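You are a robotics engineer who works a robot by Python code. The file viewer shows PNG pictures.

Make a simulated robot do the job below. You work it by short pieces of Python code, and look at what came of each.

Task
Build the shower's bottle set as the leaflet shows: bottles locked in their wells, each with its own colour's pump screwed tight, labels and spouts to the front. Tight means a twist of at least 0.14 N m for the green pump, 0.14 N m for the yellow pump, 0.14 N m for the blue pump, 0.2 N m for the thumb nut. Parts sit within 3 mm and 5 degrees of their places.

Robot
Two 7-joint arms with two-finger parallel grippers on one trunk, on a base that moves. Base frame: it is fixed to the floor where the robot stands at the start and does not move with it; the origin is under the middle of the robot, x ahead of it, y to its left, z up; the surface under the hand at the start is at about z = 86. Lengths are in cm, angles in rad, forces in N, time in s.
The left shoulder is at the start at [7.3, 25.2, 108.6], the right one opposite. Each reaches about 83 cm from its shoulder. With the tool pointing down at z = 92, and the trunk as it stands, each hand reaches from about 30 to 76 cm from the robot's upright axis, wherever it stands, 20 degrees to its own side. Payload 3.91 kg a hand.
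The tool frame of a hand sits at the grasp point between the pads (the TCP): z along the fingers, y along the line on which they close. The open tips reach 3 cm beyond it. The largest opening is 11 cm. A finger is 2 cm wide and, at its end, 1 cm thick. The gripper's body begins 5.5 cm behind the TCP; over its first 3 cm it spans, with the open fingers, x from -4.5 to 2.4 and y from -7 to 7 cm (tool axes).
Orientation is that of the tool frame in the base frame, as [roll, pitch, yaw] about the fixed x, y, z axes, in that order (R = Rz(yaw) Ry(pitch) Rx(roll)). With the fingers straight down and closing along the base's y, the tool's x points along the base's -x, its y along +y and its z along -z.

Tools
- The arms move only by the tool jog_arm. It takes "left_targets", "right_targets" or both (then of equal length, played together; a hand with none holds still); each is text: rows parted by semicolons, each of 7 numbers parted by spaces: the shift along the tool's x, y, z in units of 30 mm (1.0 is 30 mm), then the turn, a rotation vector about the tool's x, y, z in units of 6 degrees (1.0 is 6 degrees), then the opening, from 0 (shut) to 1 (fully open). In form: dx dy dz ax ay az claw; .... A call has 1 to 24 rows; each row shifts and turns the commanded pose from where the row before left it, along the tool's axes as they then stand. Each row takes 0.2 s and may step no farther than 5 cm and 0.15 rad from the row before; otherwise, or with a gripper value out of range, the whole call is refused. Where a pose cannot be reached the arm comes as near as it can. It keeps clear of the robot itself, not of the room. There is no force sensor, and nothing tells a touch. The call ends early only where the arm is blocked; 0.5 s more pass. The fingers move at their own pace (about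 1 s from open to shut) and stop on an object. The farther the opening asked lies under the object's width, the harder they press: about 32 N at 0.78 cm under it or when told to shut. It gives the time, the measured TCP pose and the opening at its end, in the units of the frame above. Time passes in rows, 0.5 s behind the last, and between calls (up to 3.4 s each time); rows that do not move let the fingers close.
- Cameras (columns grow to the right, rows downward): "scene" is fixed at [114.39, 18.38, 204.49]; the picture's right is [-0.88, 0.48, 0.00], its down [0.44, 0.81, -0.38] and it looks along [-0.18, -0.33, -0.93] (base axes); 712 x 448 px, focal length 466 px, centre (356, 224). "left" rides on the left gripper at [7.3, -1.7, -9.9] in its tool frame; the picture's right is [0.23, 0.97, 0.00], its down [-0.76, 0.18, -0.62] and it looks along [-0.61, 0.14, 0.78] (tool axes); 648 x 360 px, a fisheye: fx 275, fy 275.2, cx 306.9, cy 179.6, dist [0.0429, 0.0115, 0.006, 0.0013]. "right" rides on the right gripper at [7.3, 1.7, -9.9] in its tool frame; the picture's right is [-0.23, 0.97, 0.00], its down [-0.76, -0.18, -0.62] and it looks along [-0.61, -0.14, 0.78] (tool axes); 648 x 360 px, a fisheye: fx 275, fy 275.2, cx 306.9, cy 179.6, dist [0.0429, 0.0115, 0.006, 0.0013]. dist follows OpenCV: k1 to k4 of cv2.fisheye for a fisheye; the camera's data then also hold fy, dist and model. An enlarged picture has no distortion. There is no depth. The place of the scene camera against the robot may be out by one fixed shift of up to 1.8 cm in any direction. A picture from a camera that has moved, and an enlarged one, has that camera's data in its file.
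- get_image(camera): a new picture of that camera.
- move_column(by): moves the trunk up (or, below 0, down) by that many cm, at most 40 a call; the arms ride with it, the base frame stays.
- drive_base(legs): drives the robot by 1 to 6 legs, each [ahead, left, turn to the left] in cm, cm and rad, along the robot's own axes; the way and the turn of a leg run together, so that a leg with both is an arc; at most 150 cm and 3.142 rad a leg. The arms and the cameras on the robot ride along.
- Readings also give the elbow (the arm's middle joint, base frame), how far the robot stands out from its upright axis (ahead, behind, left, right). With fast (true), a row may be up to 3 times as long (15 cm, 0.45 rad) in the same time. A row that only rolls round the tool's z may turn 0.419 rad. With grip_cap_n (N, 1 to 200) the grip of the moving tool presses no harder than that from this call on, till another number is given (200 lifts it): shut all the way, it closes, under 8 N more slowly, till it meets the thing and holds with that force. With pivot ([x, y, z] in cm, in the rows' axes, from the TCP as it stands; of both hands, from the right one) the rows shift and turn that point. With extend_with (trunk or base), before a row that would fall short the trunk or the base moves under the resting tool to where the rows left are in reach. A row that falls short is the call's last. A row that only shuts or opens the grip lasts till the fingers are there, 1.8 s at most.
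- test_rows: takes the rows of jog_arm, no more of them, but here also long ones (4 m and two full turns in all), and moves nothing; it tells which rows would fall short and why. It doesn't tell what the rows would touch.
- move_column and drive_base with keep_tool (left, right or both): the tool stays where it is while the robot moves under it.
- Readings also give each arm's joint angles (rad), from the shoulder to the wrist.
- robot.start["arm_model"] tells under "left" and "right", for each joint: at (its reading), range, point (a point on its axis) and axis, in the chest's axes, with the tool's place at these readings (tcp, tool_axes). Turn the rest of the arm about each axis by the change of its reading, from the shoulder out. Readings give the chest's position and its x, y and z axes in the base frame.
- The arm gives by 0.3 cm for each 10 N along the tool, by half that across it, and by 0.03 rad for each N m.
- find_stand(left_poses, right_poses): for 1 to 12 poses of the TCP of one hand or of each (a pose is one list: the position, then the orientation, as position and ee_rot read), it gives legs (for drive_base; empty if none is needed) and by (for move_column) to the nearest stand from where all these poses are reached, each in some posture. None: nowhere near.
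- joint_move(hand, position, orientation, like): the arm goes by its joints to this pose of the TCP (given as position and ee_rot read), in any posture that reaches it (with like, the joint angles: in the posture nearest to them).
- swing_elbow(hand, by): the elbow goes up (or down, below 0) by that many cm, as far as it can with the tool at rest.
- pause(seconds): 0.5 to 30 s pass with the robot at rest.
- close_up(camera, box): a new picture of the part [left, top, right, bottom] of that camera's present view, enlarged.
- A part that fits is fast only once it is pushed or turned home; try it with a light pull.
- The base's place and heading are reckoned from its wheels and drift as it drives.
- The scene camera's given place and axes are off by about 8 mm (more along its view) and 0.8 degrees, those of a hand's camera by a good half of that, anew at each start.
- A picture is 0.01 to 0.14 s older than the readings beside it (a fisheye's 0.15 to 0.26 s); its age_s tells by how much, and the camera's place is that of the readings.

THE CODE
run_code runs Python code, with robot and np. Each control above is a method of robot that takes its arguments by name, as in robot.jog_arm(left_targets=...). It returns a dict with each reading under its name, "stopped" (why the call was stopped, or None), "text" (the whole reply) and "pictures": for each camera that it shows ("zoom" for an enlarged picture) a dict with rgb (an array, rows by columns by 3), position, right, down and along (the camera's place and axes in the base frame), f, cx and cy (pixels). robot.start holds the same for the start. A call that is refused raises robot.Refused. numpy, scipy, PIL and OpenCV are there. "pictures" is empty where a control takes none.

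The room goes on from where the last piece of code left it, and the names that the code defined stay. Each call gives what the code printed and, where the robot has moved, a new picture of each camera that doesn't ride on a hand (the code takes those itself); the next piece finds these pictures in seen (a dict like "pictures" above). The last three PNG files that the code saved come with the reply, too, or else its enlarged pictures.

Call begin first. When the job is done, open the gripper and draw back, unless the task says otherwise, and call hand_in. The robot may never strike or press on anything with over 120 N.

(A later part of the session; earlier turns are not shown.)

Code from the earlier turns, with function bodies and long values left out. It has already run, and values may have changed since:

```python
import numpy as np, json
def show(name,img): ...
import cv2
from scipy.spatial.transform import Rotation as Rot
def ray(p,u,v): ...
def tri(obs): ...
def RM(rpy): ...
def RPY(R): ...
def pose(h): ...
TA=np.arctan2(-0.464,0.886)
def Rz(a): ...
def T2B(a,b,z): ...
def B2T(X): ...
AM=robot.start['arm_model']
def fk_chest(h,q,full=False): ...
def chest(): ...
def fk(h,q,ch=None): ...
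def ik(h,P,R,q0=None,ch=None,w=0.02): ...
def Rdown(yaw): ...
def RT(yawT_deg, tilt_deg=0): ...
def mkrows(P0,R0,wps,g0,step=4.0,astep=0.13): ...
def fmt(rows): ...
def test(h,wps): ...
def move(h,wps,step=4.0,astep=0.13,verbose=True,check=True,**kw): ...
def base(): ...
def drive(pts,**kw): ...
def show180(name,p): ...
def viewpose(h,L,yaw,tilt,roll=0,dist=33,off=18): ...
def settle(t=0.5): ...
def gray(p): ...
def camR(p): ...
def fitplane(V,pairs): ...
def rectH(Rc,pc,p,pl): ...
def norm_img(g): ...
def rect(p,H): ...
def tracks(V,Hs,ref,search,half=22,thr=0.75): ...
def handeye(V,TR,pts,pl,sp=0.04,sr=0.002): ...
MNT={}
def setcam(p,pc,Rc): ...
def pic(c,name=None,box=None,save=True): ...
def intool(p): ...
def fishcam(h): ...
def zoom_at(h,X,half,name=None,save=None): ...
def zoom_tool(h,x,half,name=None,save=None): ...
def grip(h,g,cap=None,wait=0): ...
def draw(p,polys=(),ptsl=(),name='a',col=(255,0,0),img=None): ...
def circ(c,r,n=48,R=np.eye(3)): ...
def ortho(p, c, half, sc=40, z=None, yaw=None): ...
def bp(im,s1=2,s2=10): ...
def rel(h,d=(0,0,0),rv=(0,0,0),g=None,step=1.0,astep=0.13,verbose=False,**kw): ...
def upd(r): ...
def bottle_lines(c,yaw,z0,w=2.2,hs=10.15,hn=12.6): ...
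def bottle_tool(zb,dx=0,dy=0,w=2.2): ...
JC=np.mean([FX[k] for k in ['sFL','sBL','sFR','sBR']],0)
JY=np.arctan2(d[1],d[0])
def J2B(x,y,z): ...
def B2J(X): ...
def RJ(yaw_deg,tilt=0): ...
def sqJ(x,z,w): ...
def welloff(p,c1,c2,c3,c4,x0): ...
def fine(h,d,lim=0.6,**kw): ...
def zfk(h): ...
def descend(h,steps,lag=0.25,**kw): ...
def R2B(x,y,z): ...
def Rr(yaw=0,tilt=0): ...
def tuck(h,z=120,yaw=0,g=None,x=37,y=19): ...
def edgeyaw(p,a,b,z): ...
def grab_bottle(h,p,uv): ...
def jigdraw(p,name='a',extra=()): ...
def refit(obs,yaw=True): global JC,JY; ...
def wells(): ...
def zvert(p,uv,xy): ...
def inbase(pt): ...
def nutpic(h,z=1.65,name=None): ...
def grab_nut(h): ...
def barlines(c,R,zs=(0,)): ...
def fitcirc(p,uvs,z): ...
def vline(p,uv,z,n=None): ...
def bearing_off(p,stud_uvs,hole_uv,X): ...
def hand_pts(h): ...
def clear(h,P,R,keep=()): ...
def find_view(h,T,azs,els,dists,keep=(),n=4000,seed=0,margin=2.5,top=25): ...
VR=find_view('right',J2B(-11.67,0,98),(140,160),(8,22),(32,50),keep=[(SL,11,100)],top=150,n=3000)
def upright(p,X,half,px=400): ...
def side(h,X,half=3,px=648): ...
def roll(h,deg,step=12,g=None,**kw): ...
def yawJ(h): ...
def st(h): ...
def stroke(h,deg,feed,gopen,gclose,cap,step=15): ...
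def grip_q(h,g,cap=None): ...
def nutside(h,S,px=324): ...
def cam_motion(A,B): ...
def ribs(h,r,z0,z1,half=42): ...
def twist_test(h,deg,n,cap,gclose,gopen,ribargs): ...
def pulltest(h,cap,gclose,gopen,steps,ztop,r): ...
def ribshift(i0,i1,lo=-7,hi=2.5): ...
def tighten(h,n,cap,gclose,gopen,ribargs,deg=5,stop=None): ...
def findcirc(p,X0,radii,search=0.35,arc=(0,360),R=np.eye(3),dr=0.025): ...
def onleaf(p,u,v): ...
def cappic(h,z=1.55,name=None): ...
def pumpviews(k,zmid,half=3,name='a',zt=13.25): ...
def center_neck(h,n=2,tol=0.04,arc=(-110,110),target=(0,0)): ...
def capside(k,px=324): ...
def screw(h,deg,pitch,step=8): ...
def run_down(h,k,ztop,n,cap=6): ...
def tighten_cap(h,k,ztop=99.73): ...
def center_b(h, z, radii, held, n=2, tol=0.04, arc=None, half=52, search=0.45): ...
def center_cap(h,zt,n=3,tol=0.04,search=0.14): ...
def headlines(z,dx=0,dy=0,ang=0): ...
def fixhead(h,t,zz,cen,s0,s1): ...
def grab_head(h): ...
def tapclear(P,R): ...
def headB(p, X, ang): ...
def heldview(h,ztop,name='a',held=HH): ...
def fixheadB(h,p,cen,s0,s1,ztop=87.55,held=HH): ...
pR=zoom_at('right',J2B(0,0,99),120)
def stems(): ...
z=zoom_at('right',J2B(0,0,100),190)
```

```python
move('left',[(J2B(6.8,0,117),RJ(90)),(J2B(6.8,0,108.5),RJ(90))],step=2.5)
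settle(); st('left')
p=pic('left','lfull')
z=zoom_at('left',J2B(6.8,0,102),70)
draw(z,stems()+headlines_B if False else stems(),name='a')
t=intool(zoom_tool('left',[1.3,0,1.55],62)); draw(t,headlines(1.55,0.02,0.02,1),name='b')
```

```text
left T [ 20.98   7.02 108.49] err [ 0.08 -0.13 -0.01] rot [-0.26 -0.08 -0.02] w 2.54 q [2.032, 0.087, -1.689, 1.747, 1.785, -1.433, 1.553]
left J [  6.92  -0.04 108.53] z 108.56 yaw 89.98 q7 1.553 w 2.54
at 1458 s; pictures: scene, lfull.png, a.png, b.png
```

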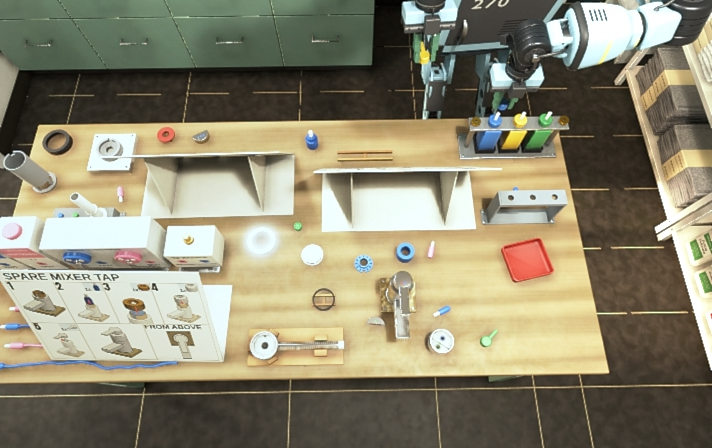

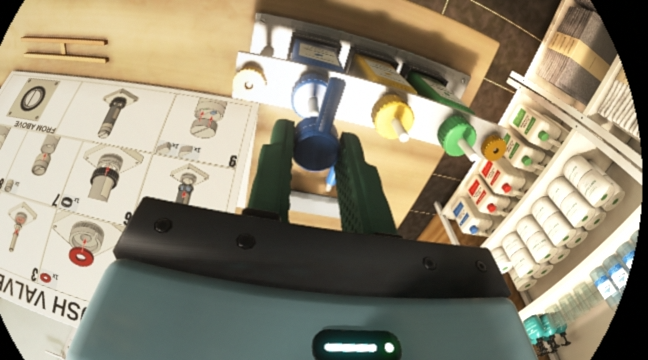

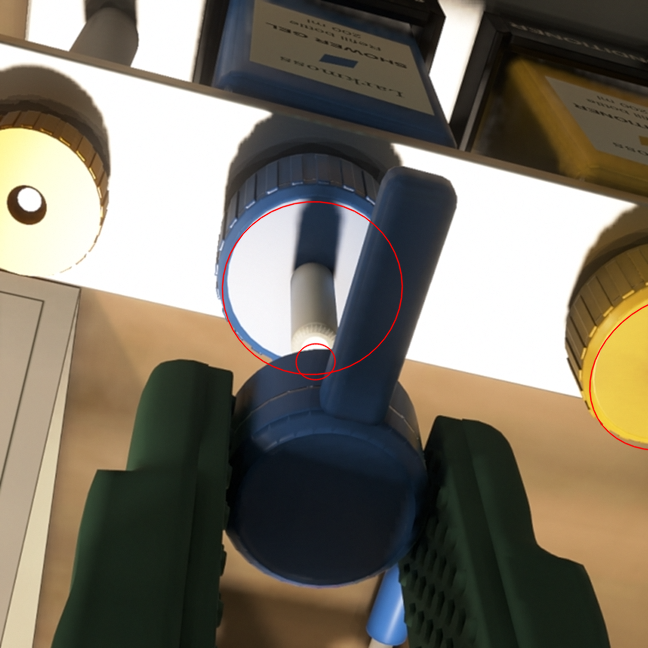

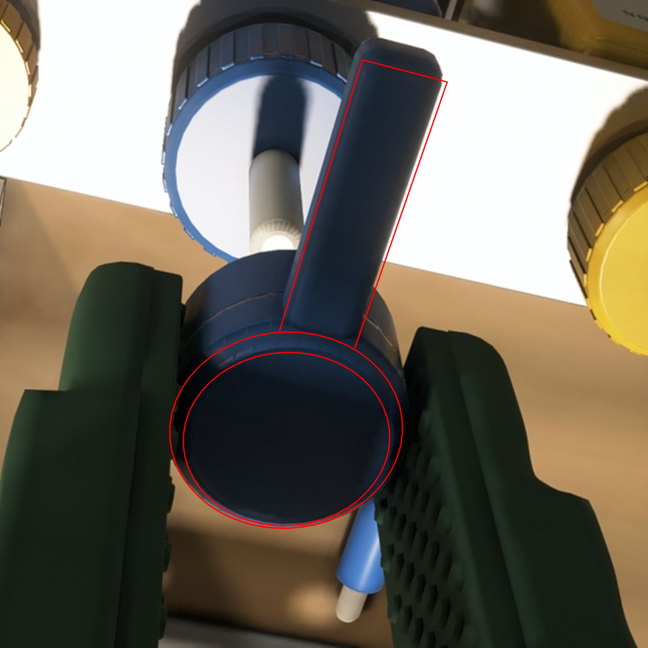

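```python
def fitcaps(h,xs=(-6.8,0,6.8),apply=True,half=45,search=0.45):
    global JC,JY
    pts=[];ims=[]
    for x in xs:
        p=zoom_at(h,J2B(x,0,99.73),half); X=findcirc(p,J2B(x,0,99.73),[1.52],search=search); pts.append(X); print(x,B2J(X))
        ims.append(cv2.resize(draw(p,[circ(X,1.52)],name=None),(400,400)))
    pts=np.array(pts); A=np.c_[np.ones(len(xs)),xs]; c=np.linalg.lstsq(A,pts[:,:2],rcond=None)[0]
    yaw=np.arctan2(c[1,1],c[1,0]); print('scale',np.linalg.norm(c[1]),'dyaw',np.degrees(yaw-JY))
    show('caps',np.hstack(ims))
    if apply: JC=np.r_[c[0],JC[2]]; JY=yaw
    return pts
pts=fitcaps('left',apply=False)
V=find_view('right',J2B(6.8,0,102.6),(160,200),(3,25),(20,28),keep=[(J2B(6.8,0,0),2.5,101),(J2B(6.8,0,0),9,108)],top=150,n=3000)
```

```text
-6.8 [-6.67 -0.12 99.73]
0 [ 0.04 -0.13 99.73]
6.8 [ 6.76 -0.13 99.73]
scale 0.9873390508328618 dyaw -0.05001280980547367
view [ 36.59  11.21 105.04] z axis [-0.97 -0.07 -0.24] path clearance 1.5
at 1458 s; pictures: scene, caps.png
```

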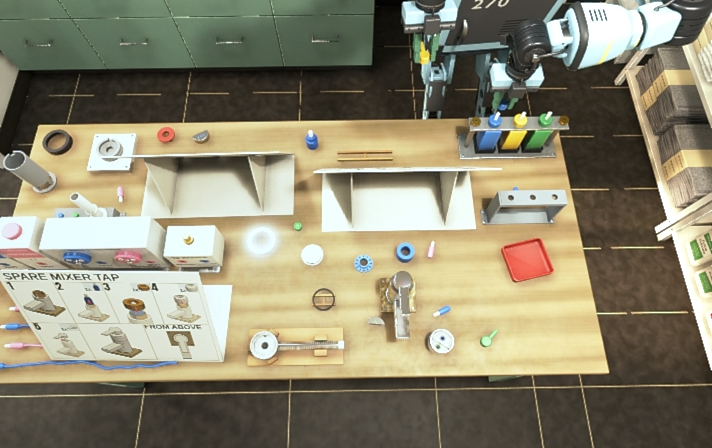

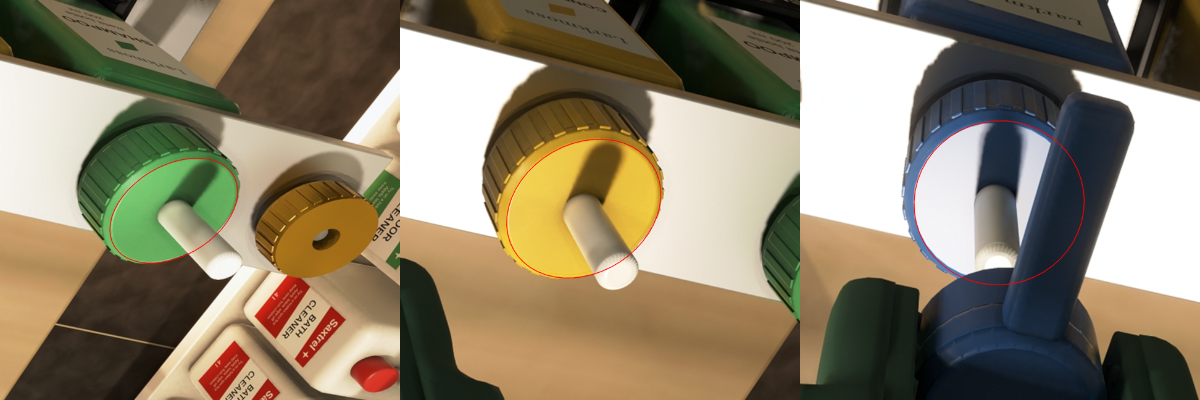

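```python
def find_view2(h,T,azs,els,dists,keep=(),n=4000,seed=0,margin=2.5,top=150,aa=(12,22),lat=(0.17,0.35),pc=2.0):
    rng=np.random.default_rng(seed); P0,R0=pose(h); t0,Rm=MNT[h]; out=[]
    for i in range(n):
        az=np.radians(rng.uniform(*azs))+JY; el=np.radians(rng.uniform(*els)); D=rng.uniform(*dists)
        v=np.array([np.cos(az)*np.cos(el),np.sin(az)*np.cos(el),-np.sin(el)])
        a=np.radians(rng.uniform(*aa)); dt=np.array([-np.sin(a),rng.choice([-1,1])*rng.uniform(*lat)-t0[1]/12,np.cos(a)]); dt/=np.linalg.norm(dt)
        dc=Rm.T@dt
        if dc[1]/dc[2]<-0.5: continue
        R=Rot.from_rotvec(v*rng.uniform(-np.pi,np.pi)).as_matrix()@Rot.align_vectors([v],[dt])[0].as_matrix()
        P=T-v*D-R@t0; ang=Rot.from_matrix(R@Rr(0).T).magnitude()
        if ang<2.2 and clear(h,P,R,keep)>margin: out.append((ang,P,R,np.degrees([az-JY,el]),D))
    out.sort(key=lambda x:x[0]); res=[]
    rg=np.array(AM[h]['range'])
    for ang,P,R,ae,D in out[:top]:
        q,e=ik(h,P,R); m=np.min(np.minimum(q-rg[:,0],rg[:,1]-q))
        if e<0.1 and m>0.08: res.append((P,R,ae,D))
    for P,R,ae,D in res:
        cl=min(clear(h,P0+(P-P0)*s,R0@Rot.from_rotvec(Rot.from_matrix(R0.T@R).as_rotvec()*s).as_matrix(),keep) for s in np.linspace(0.1,1,10))
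        if cl>pc and 'would fall short' not in test(h,[(P,R)]):
            print('view',B2T(P),'J',B2J(P),'z axis',Rz(-TA)@R[:,2],'x axis',Rz(-TA)@R[:,0],'az el',ae,'D',round(D,1),'path clearance',round(cl,1))
            return P,R
    print('none',len(out),len(res))
V=find_view2('right',J2B(6.8,0,102.6),(165,195),(3,22),(22,30),keep=[(J2B(6.8,0,0),2.5,101),(J2B(6.8,0,0),9,108)],margin=3.5,pc=3)
```

```text
view [ 40.06   4.46 102.55] J [ 26.17  -1.05 102.55] z axis [-0.94 -0.1  -0.31] x axis [-0.09 -0.84  0.54] az el [170.79  16.55] D 29.4 path clearance 3.9
at 1458 s; pictures: scene
```

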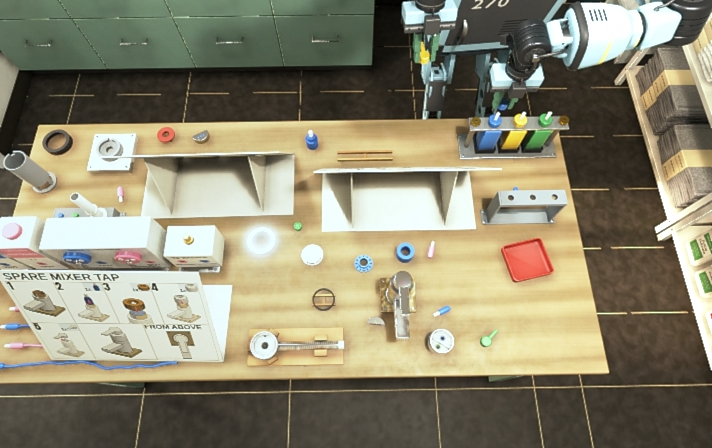

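```python
move('right',[(V[0]+[0,0,8],V[1]),V],step=2.5,astep=0.1)
P,R=pose('left')
move('left',[(J2B(6.78,-0.1,106.5),RJ(90))],step=1)
settle(); st('left'); st('right')
pic('right','rfull')
s=side('right',J2B(6.8,0,102.6),4); show('a',s['rgb'])
z=zoom_at('left',J2B(6.8,0,102),70); draw(z,stems(),name='b')
```

```text
right T [ 40.12   4.44 102.29] err [ 0.04 -0.04 -0.26] rot [-0.13  0.55 -0.18] w 2.53 q [1.728, 1.372, -1.967, 1.976, -0.309, 0.956, -2.838]
left T [ 20.8    7.11 106.43] err [ 0.04  0.11 -0.07] rot [ 0.4   0.2  -0.01] w 2.54 q [2.012, 0.08, -1.716, 1.758, 1.745, -1.417, 1.571]
left J [  6.75   0.01 106.45] z 106.52 yaw 89.93 q7 1.571 w 2.54
right J [ 26.23  -1.05 102.49] z 102.54 yaw 88.49 q7 -2.836 w 2.53
at 1463 s; pictures: scene, rfull.png, a.png, b.png
```

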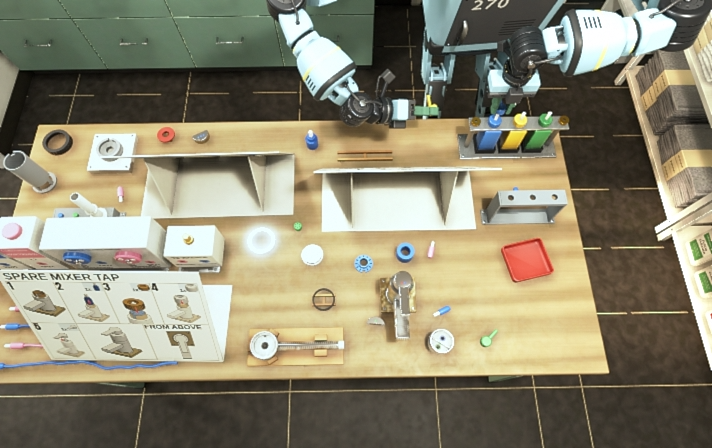

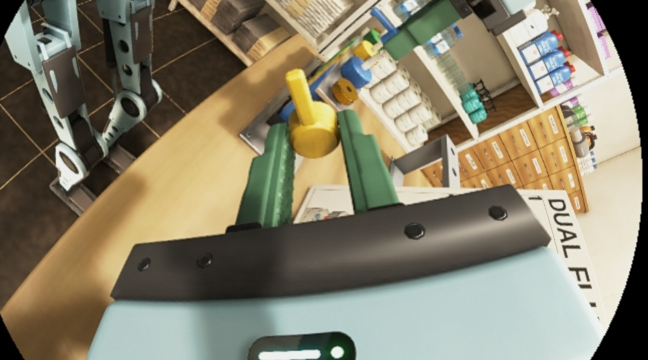

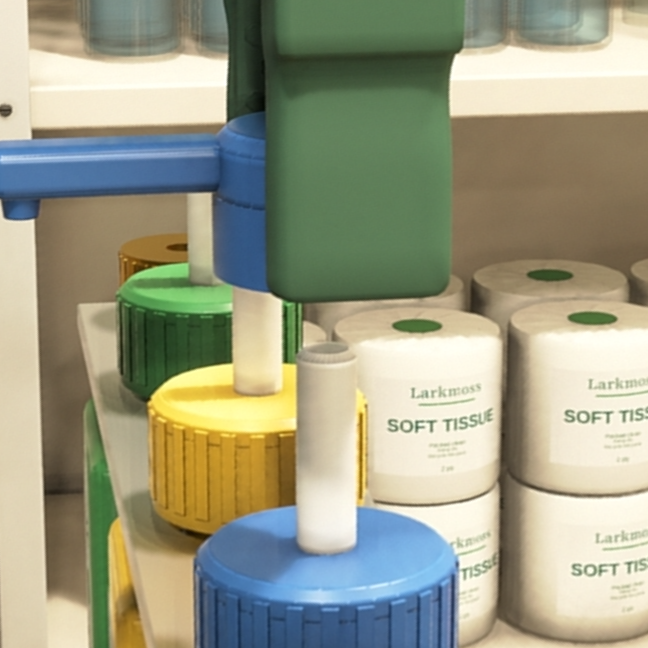

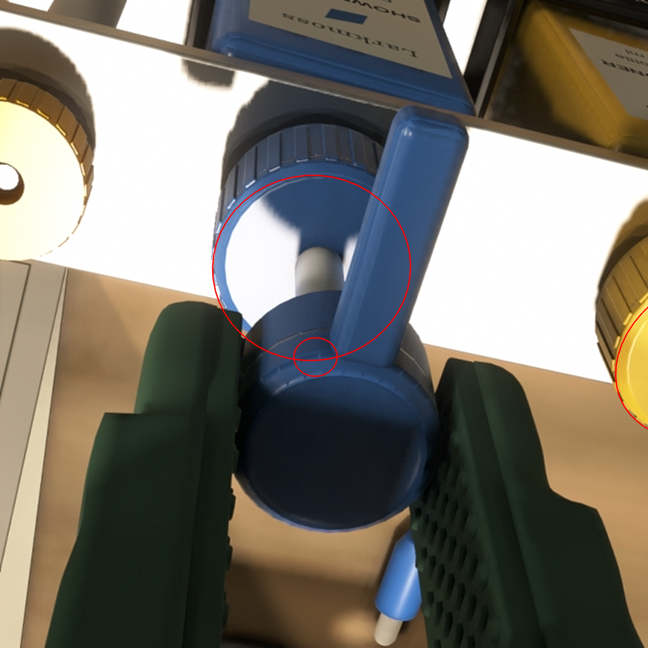

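```python
t=intool(z)
for tx in (-0.13,0,0.1):
    o,d=ray(t,319.5,268); print('stem base in tool',o+d*(tx-o[0])/d[0])
t2=intool(zoom_tool('left',[0,0,2.2],36))
x=findcirc(t2,[0,0,1.55],[1.1],search=0.2); print('head top',x)
draw(t2,[circ(x,1.1),circ(x+[0,0,0.15],1.27),circ(x+[0,0,1.6],1.27),circ(np.r_[x[:2],6.85],0.37)],name='a')
sv=side('right',J2B(6.8,0,103.2),2.2); 
P,R=pose('left')
draw(sv,[circ(J2B(6.8,0,102.25),0.37),circ(P+R@[0,0,3.1],1.27),circ(P+R@[0,0,1.7],1.27)],name='b')
```

```text
stem base in tool [-0.13  0.01  7.35]
stem base in tool [ 0.   -0.02  7.05]
stem base in tool [ 0.1  -0.05  6.82]
head top [0.06 0.04 1.55]
at 1463 s; pictures: a.png, b.png
```

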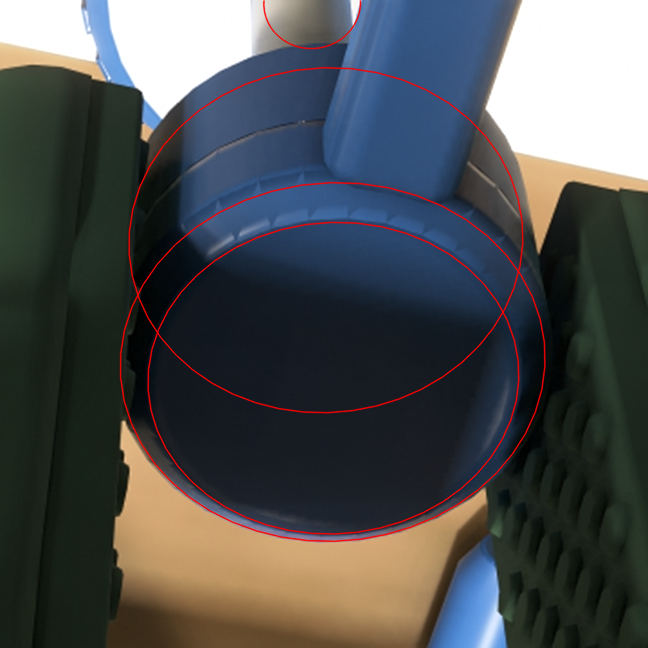

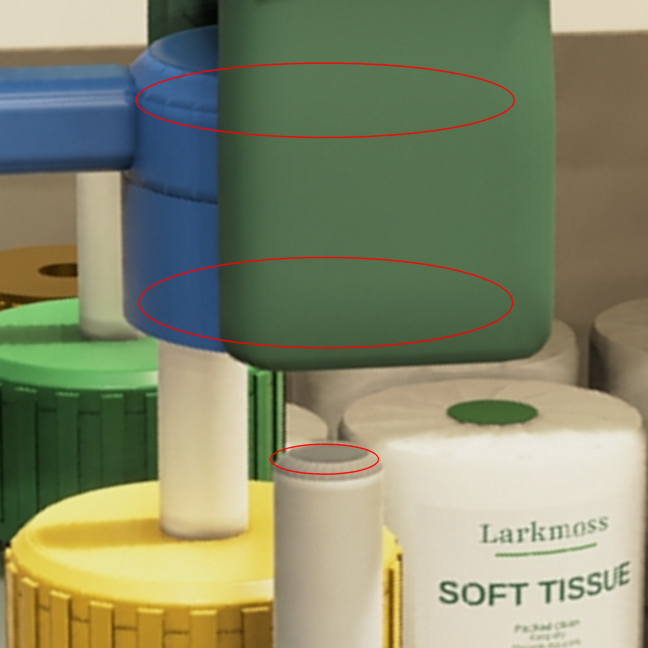

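```python
def dJ(x,y,z=0): return Rz(JY)@np.array([x,y,z],float)
fine('left',dJ(0.05,0.11,-0.75),step=0.4); settle(); st('left')
def look_head(h,o,X,half=2.2,nm='a',hz=(1.55,3.15),hc=(0.07,0.04)):
    sv=side(o,X,half); t2=intool(zoom_tool(h,[0.5,0,3.2],45))
    im2=draw(t2,[circ([hc[0],hc[1],hz[0]],1.1),np.array([[hc[0],hc[1]-0.37,3],[hc[0],hc[1]-0.37,7]]),np.array([[hc[0],hc[1]+0.37,3],[hc[0],hc[1]+0.37,7]])],name=None)
    show(nm,np.hstack([sv['rgb'],cv2.resize(im2,(648,648))])); return sv,t2
sv,t2=look_head('left','right',J2B(6.8,0,102.4))
```

```text
left J [  6.9    0.01 105.83] z 105.85 yaw 89.93 q7 1.569 w 2.54
at 1464 s; pictures: scene, a.png
```

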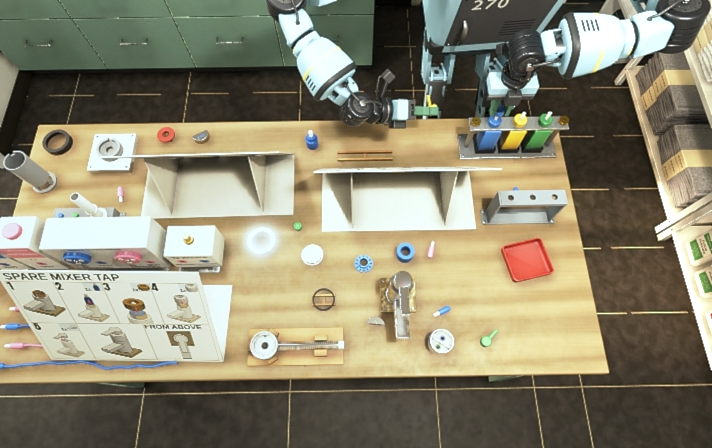

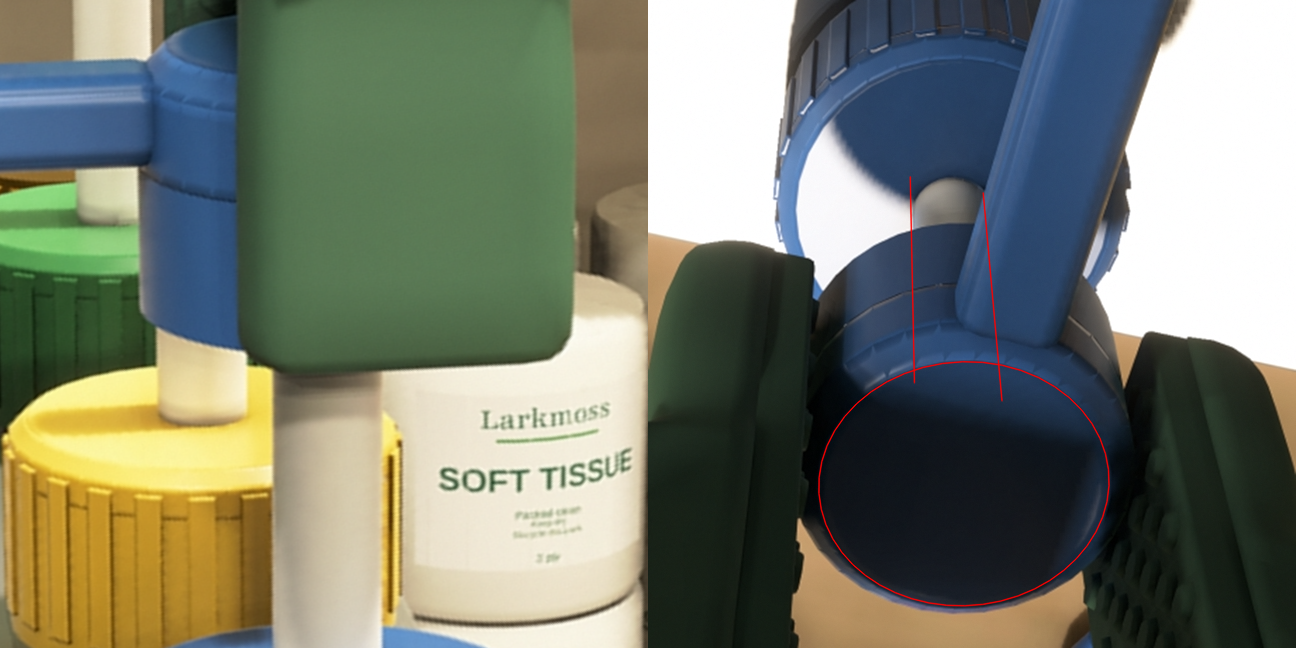

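```python
descend('left',[0.3,0.2,0.2,0.2],lag=0.15); settle(); st('left')
sv,t2=look_head('left','right',J2B(6.8,0,101.8))
```

```text
cmd 105.55 z 105.45 lag -0.10
cmd 105.35 z 105.37 lag 0.02
cmd 105.15 z 105.29 lag 0.13
cmd 104.95 z 105.08 lag 0.13
left J [  6.79  -0.   104.98] z 105.08 yaw 89.98 q7 1.573 w 2.54
at 1467 s; pictures: scene, a.png
```

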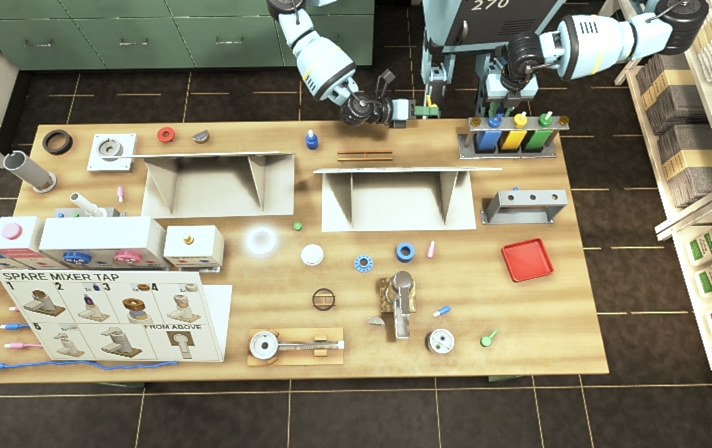

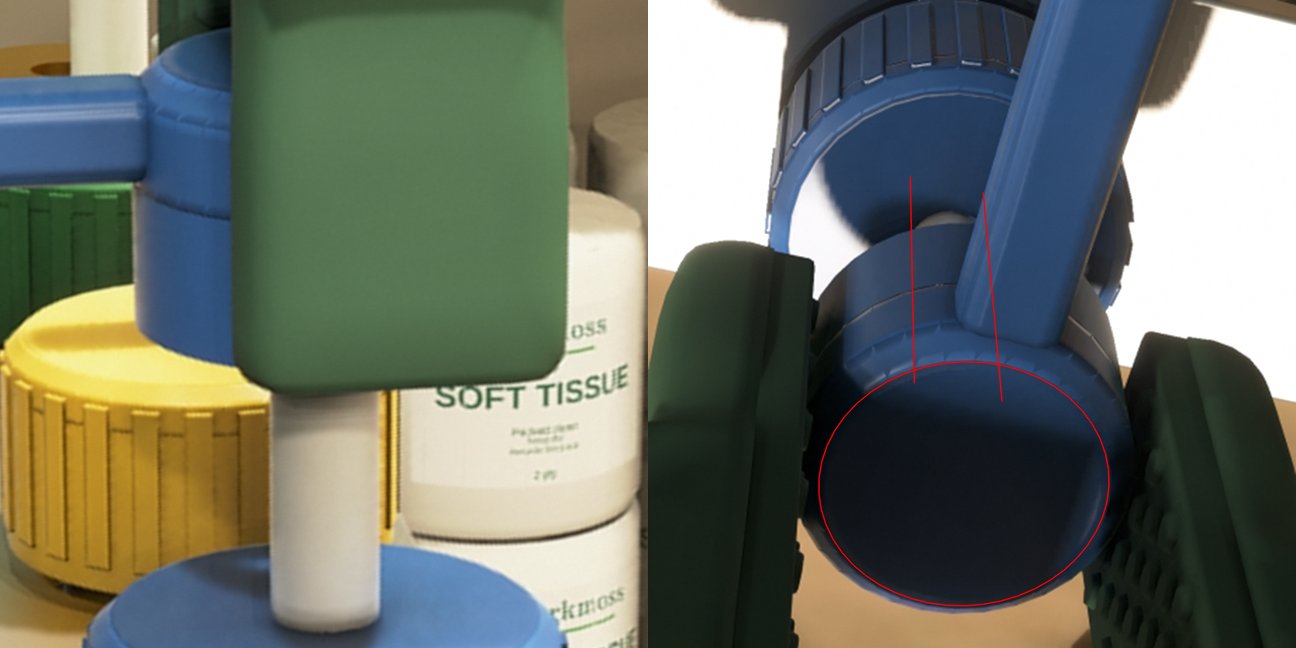

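```python
descend('left',[0.2,0.2,0.2,0.2],lag=0.2); settle(); st('left')
sv,t2=look_head('left','right',J2B(6.8,0,101.8))
```

```text
cmd 104.88 z 104.99 lag 0.12
cmd 104.68 z 104.92 lag 0.24
left J [  6.92   0.08 104.96] z 104.91 yaw 90.10 q7 1.574 w 2.54
at 1468 s; pictures: scene, a.png
```

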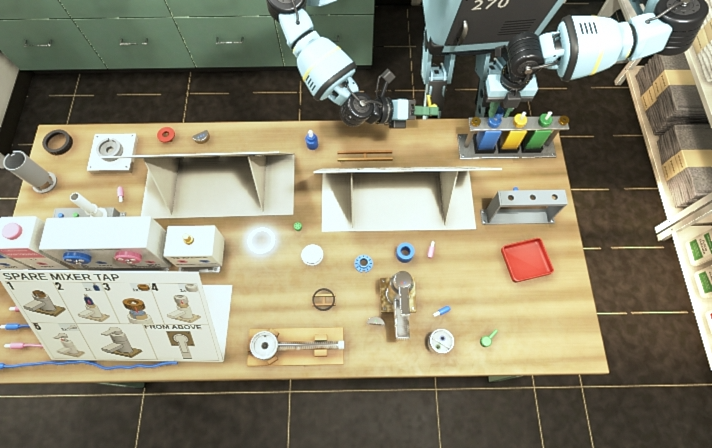

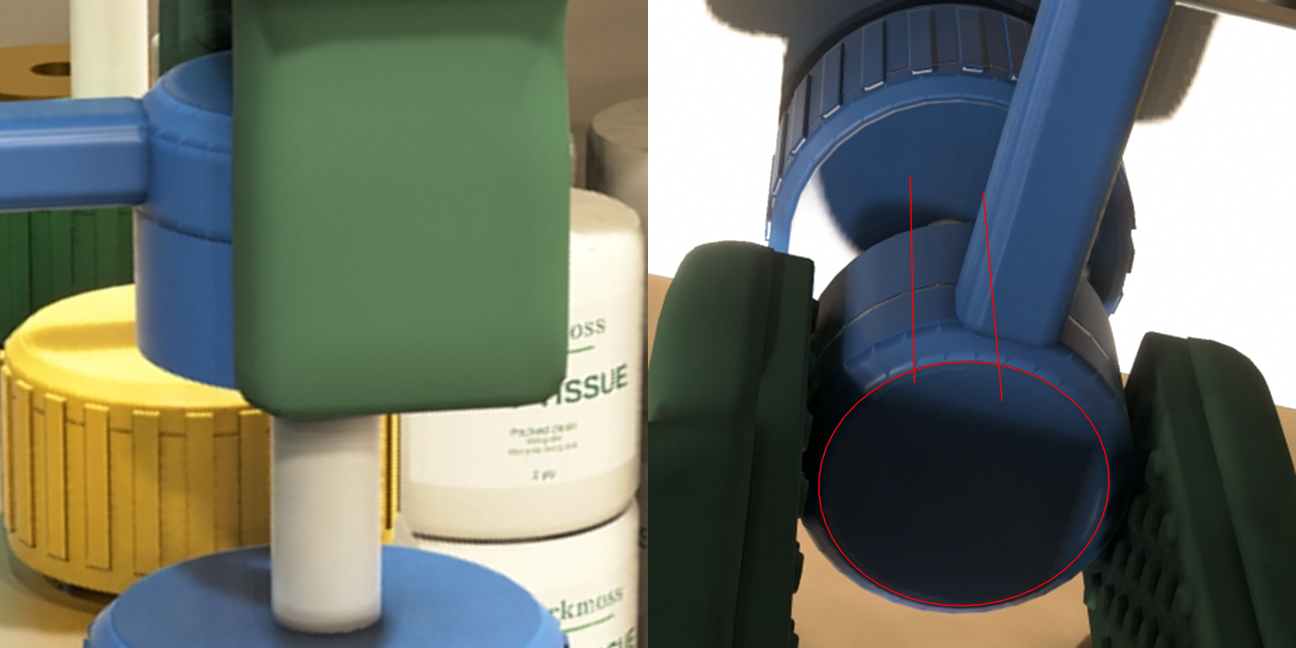

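```python
def spoutview(h,hc=(0.07,0.04),zt=1.55,ang=0,nm='a'):
    t=intool(zoom_tool(h,[2.2,0,zt],52))
    R=Rz(np.radians(ang)); c=np.array([hc[0],hc[1],zt])
    L=[circ(c,1.1)]+[c+np.array([[1.3,y,dz],[4.2,y,dz]])@R.T for y,dz in[(0.4,0.25),(-0.4,0.25),(-0.4,0.8)]]
    draw(t,L,name=nm); return t
t=spoutview('left')
tb=intool(zoom_tool('left',[0,0,7.2],150))
zb=104.91-97.6
draw(tb,[np.array([[x,-14,zb],[x,14,zb]]) for x in(2.3,2.6)],name='b')
```

```text
at 1468 s; pictures: a.png, b.png
```

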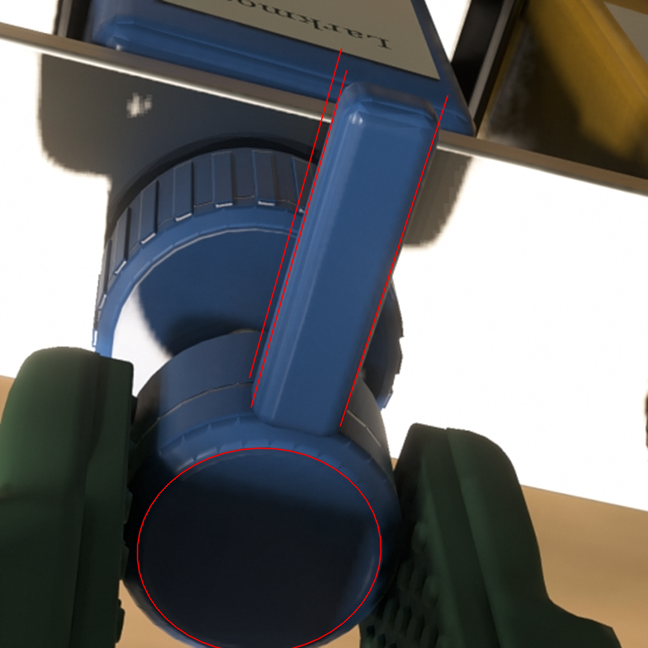

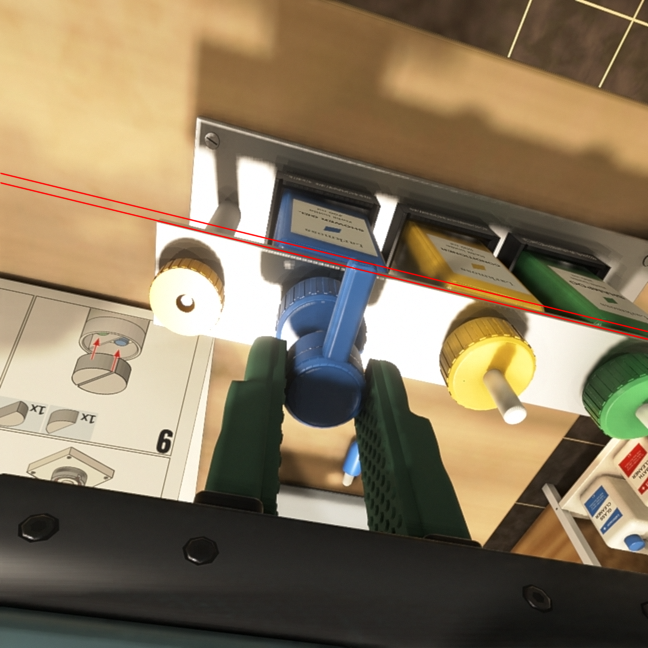

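```python
grip('left',1.6/11,28,wait=2); settle(); st('left')
descend('left',[0.15,0.15,0.15],lag=0.35); settle(); st('left')
sv,t2=look_head('left','right',J2B(6.8,0,101.8))
```

```text
left width 2.51
left J [  6.93   0.07 104.96] z 104.91 yaw 90.10 q7 1.576 w 2.51
cmd 104.76 z 104.86 lag 0.10
cmd 104.61 z 104.44 lag -0.17
cmd 104.46 z 104.41 lag -0.05
left J [  6.91  -0.07 104.42] z 104.41 yaw 90.10 q7 1.578 w 2.51
at 1472 s; pictures: scene, a.png
```

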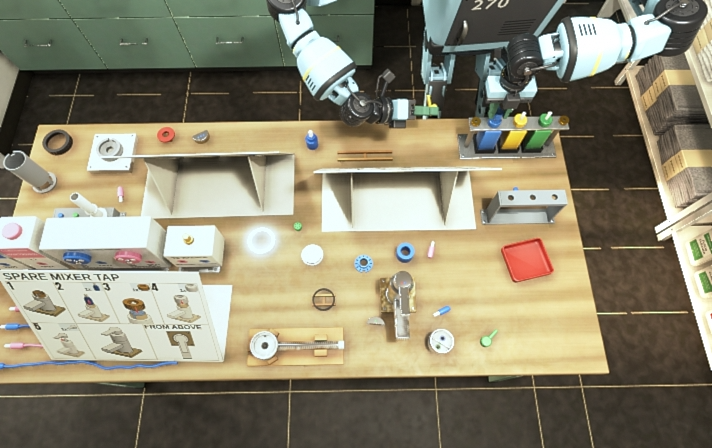

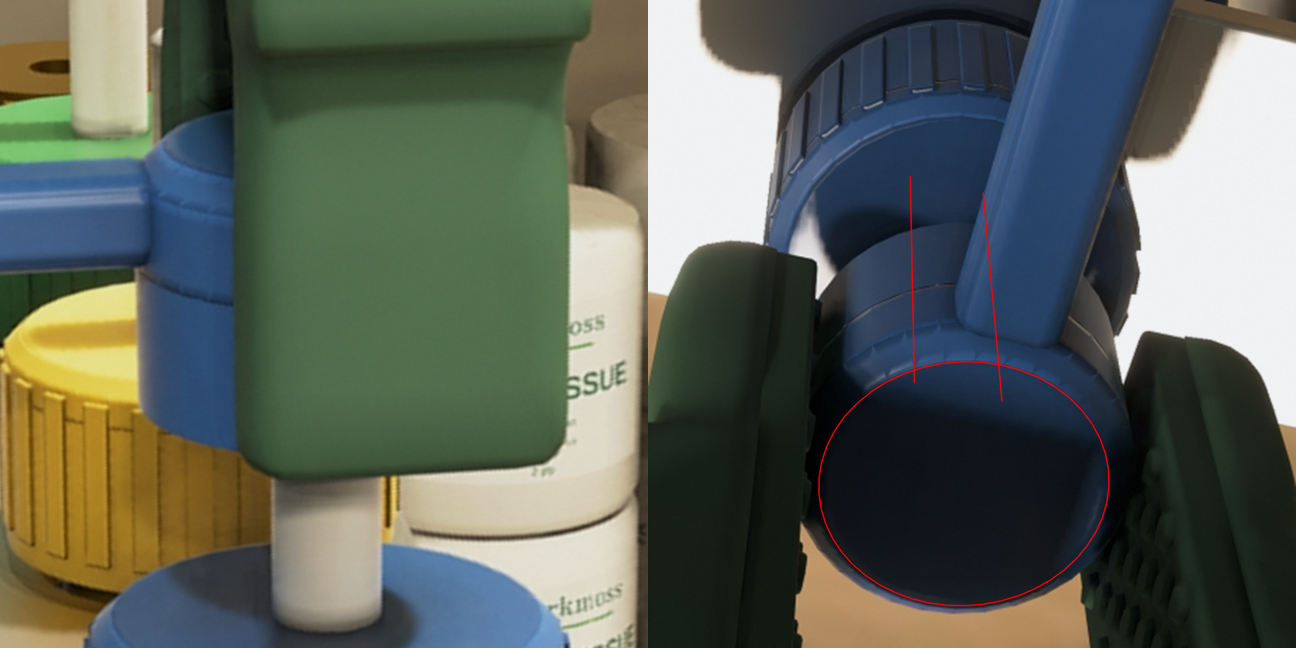

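```python
descend('left',[0.15,0.15],lag=0.35); settle(); st('left')
s1=side('right',J2B(6.8,0,101.8),2.2)['rgb']
for d in (0.3,0.3,0.2):
    rel('left',(0,0,d),step=0.3); print('up',d,'z %.2f'%zfk('left'))
settle(); s2=side('right',J2B(6.8,0,101.8),2.2)['rgb']
show('a',np.hstack([s1,s2]))
```

```text
cmd 104.26 z 104.40 lag 0.14
cmd 104.11 z 104.38 lag 0.27
left J [  6.93  -0.06 104.38] z 104.41 yaw 90.10 q7 1.576 w 2.51
up 0.3 z 104.39
up 0.3 z 104.39
up 0.2 z 104.46
at 1475 s; pictures: scene, a.png
```

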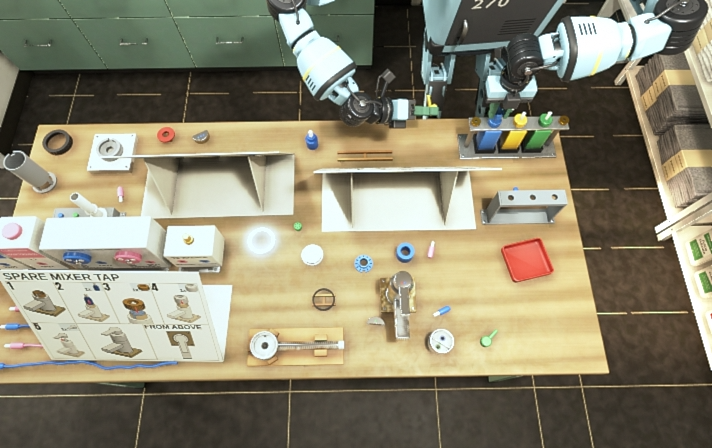

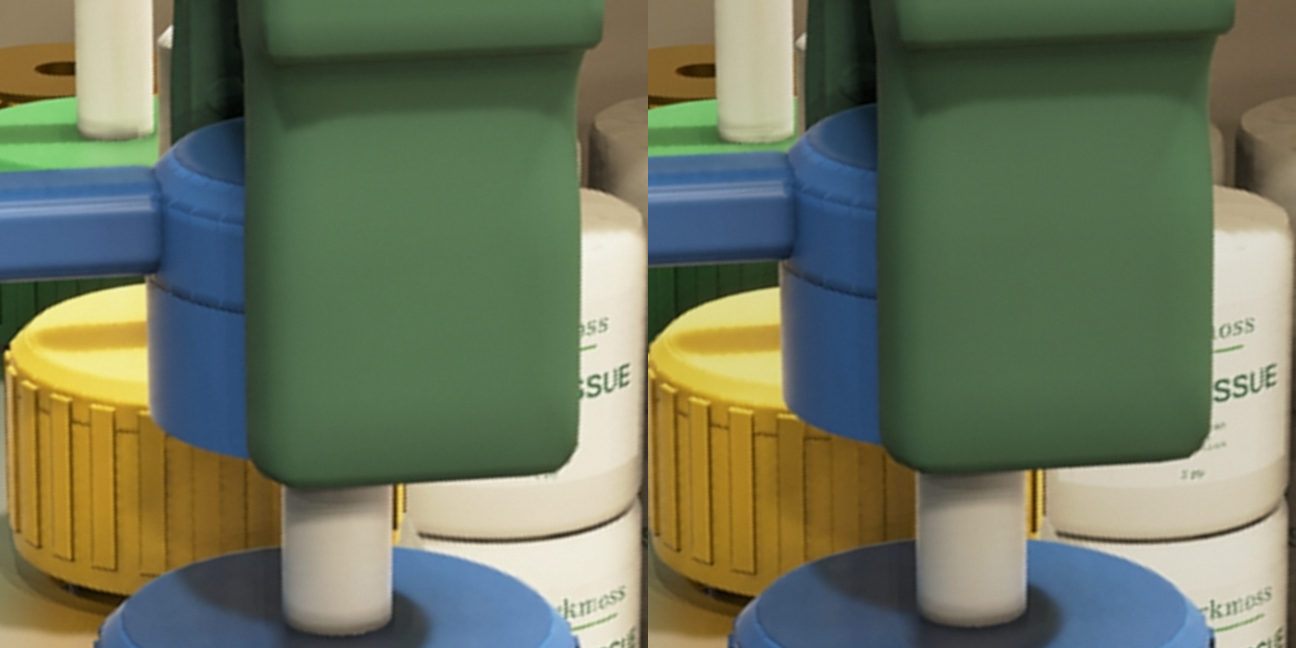

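```python
for d in (-0.3,-0.3,0.3):
    rel('left',(0,0,d),step=0.3); print(d,'z %.2f'%zfk('left'))
grip('left',4.2/11,wait=2); settle()
s1=side('right',J2B(6.8,0,101.8),2.2)['rgb']
rel('left',(0,0,5),step=1.5); settle(); st('left')
sB=side('right',J2B(6.8,0,101.8),2.2); show('a',np.hstack([s1,sB['rgb']]))
z=zoom_at('left',J2B(6.8,-1,102),70); draw(z,headB(z,J2B(6.8,0,102.85),JY-np.pi/2),name='b')
```

```text
-0.3 z 104.49
-0.3 z 104.49
0.3 z 104.52
left width 4.19
left J [  6.93   0.16 109.12] z 109.06 yaw 90.10 q7 1.553 w 4.19
at 1479 s; pictures: scene, a.png, b.png
```

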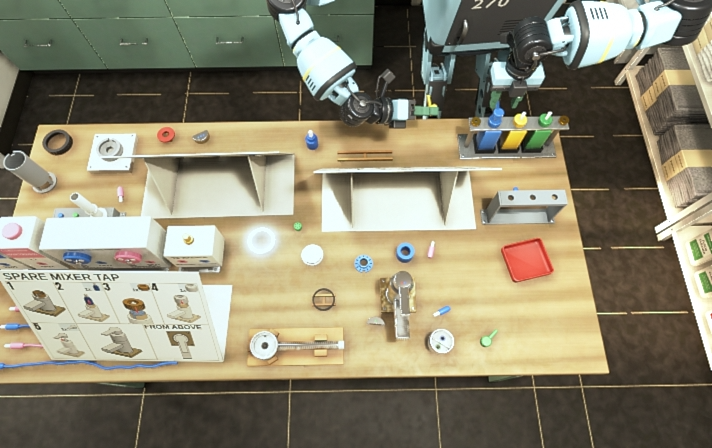

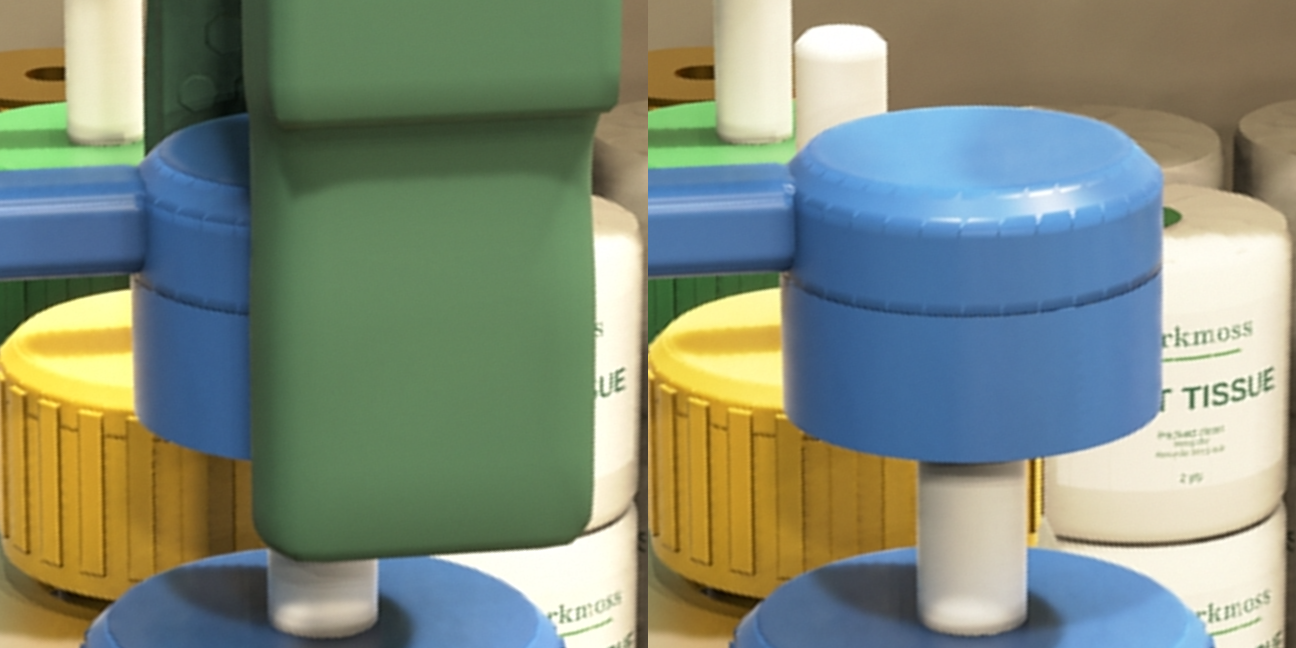

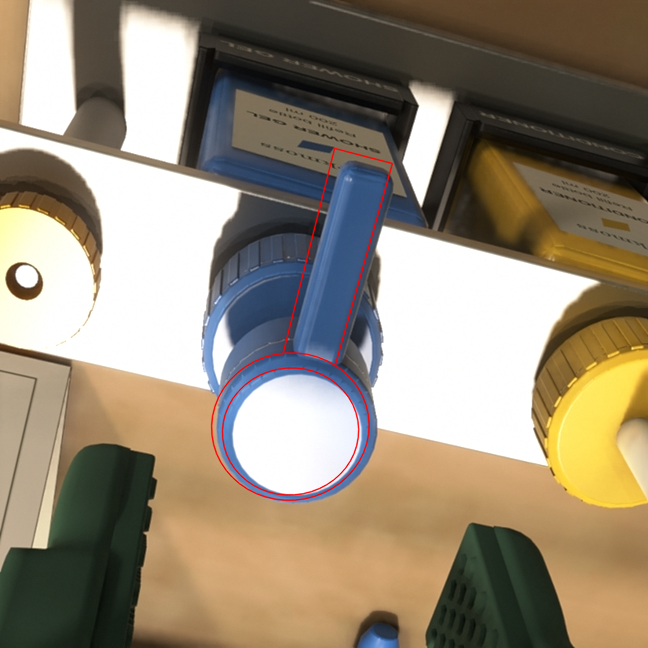

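```python
rel('left',dJ(-0.05,-0.05,-4.6),step=1.2); settle(); st('left')
grip('left',2.95/11,6,wait=1); grip('left',2.0/11,6,wait=4); settle()
s1=side('right',J2B(6.8,0,101.8),2.2)['rgb']
for d in (0.25,0.25,0.25):
    rel('left',(0,0,d),step=0.3); print('up',d,'z %.2f'%zfk('left'))
settle(); s2=side('right',J2B(6.8,0,101.8),2.2)['rgb']
show('a',np.hstack([s1,s2]))
```

```text
left J [  6.95  -0.06 104.57] z 104.55 yaw 90.10 q7 1.576 w 4.19
left width 2.99
left width 2.56
up 0.25 z 104.64
up 0.25 z 104.89
up 0.25 z 105.12
at 1486 s; pictures: scene, a.png
```

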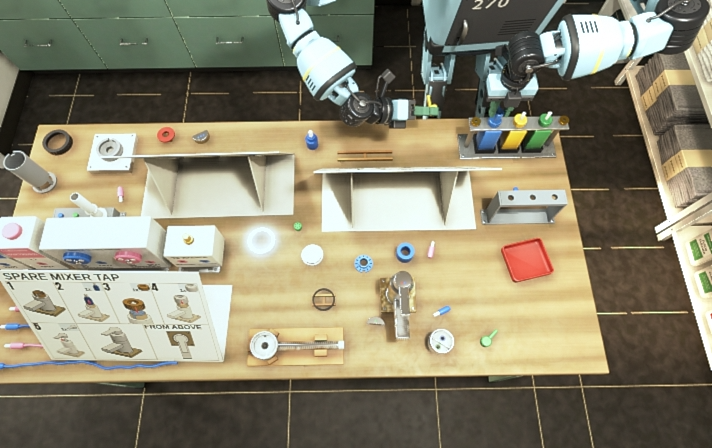

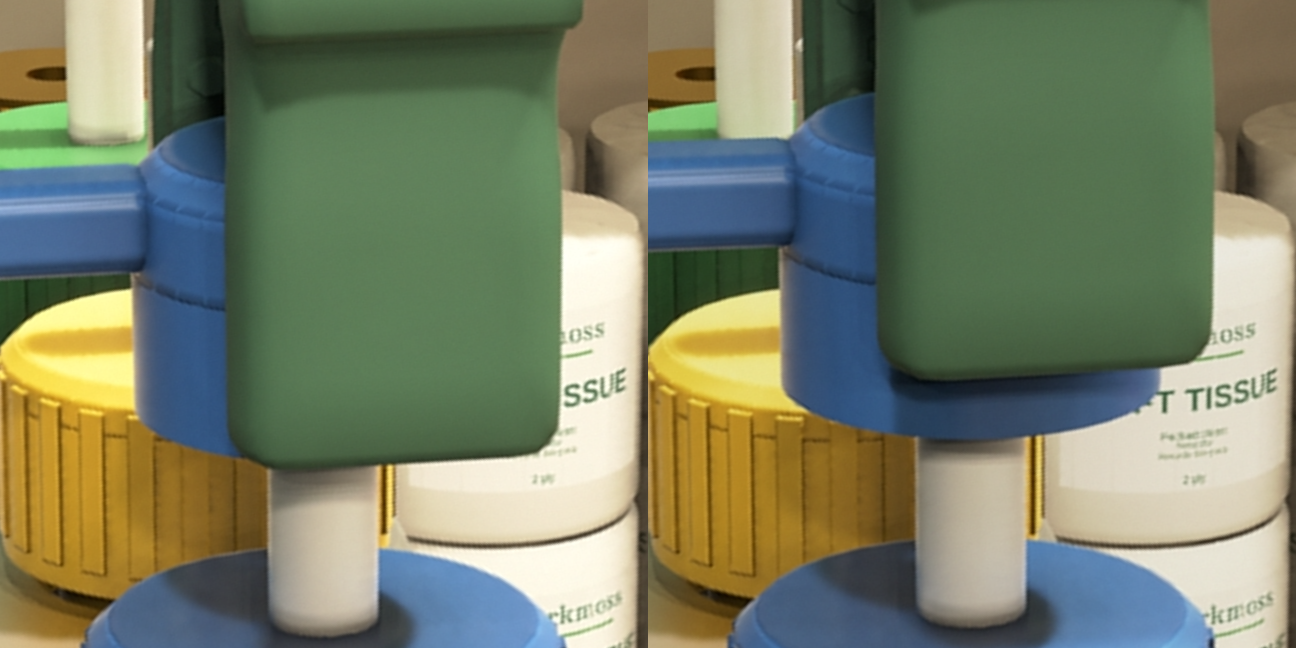

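```python
for d in (-0.3,-0.3,-0.3):
    rel('left',(0,0,d),step=0.3); print(d,'z %.2f'%zfk('left'))
settle(); s1=side('right',J2B(6.8,0,101.8),2.2)['rgb']
grip('left',4.2/11,wait=3)
rel('left',(0,0,5),step=1.5); settle(); st('left')
sB2=side('right',J2B(6.8,0,101.8),2.2); show('a',np.hstack([s1,sB2['rgb']]))
z=zoom_at('left',J2B(6.8,-1,102),70); X=findcirc(z,J2B(6.8,0,102.7),[1.03],search=0.4); print(B2J(X)); draw(z,headB(z,X,JY-np.pi/2),name='b')
```

```text
-0.3 z 105.04
-0.3 z 105.05
-0.3 z 104.77
left width 4.13
left J [  6.61   0.15 109.43] z 109.48 yaw 90.16 q7 1.552 w 4.13
[  6.86   0.03 102.7 ]
at 1491 s; pictures: scene, a.png, b.png
```

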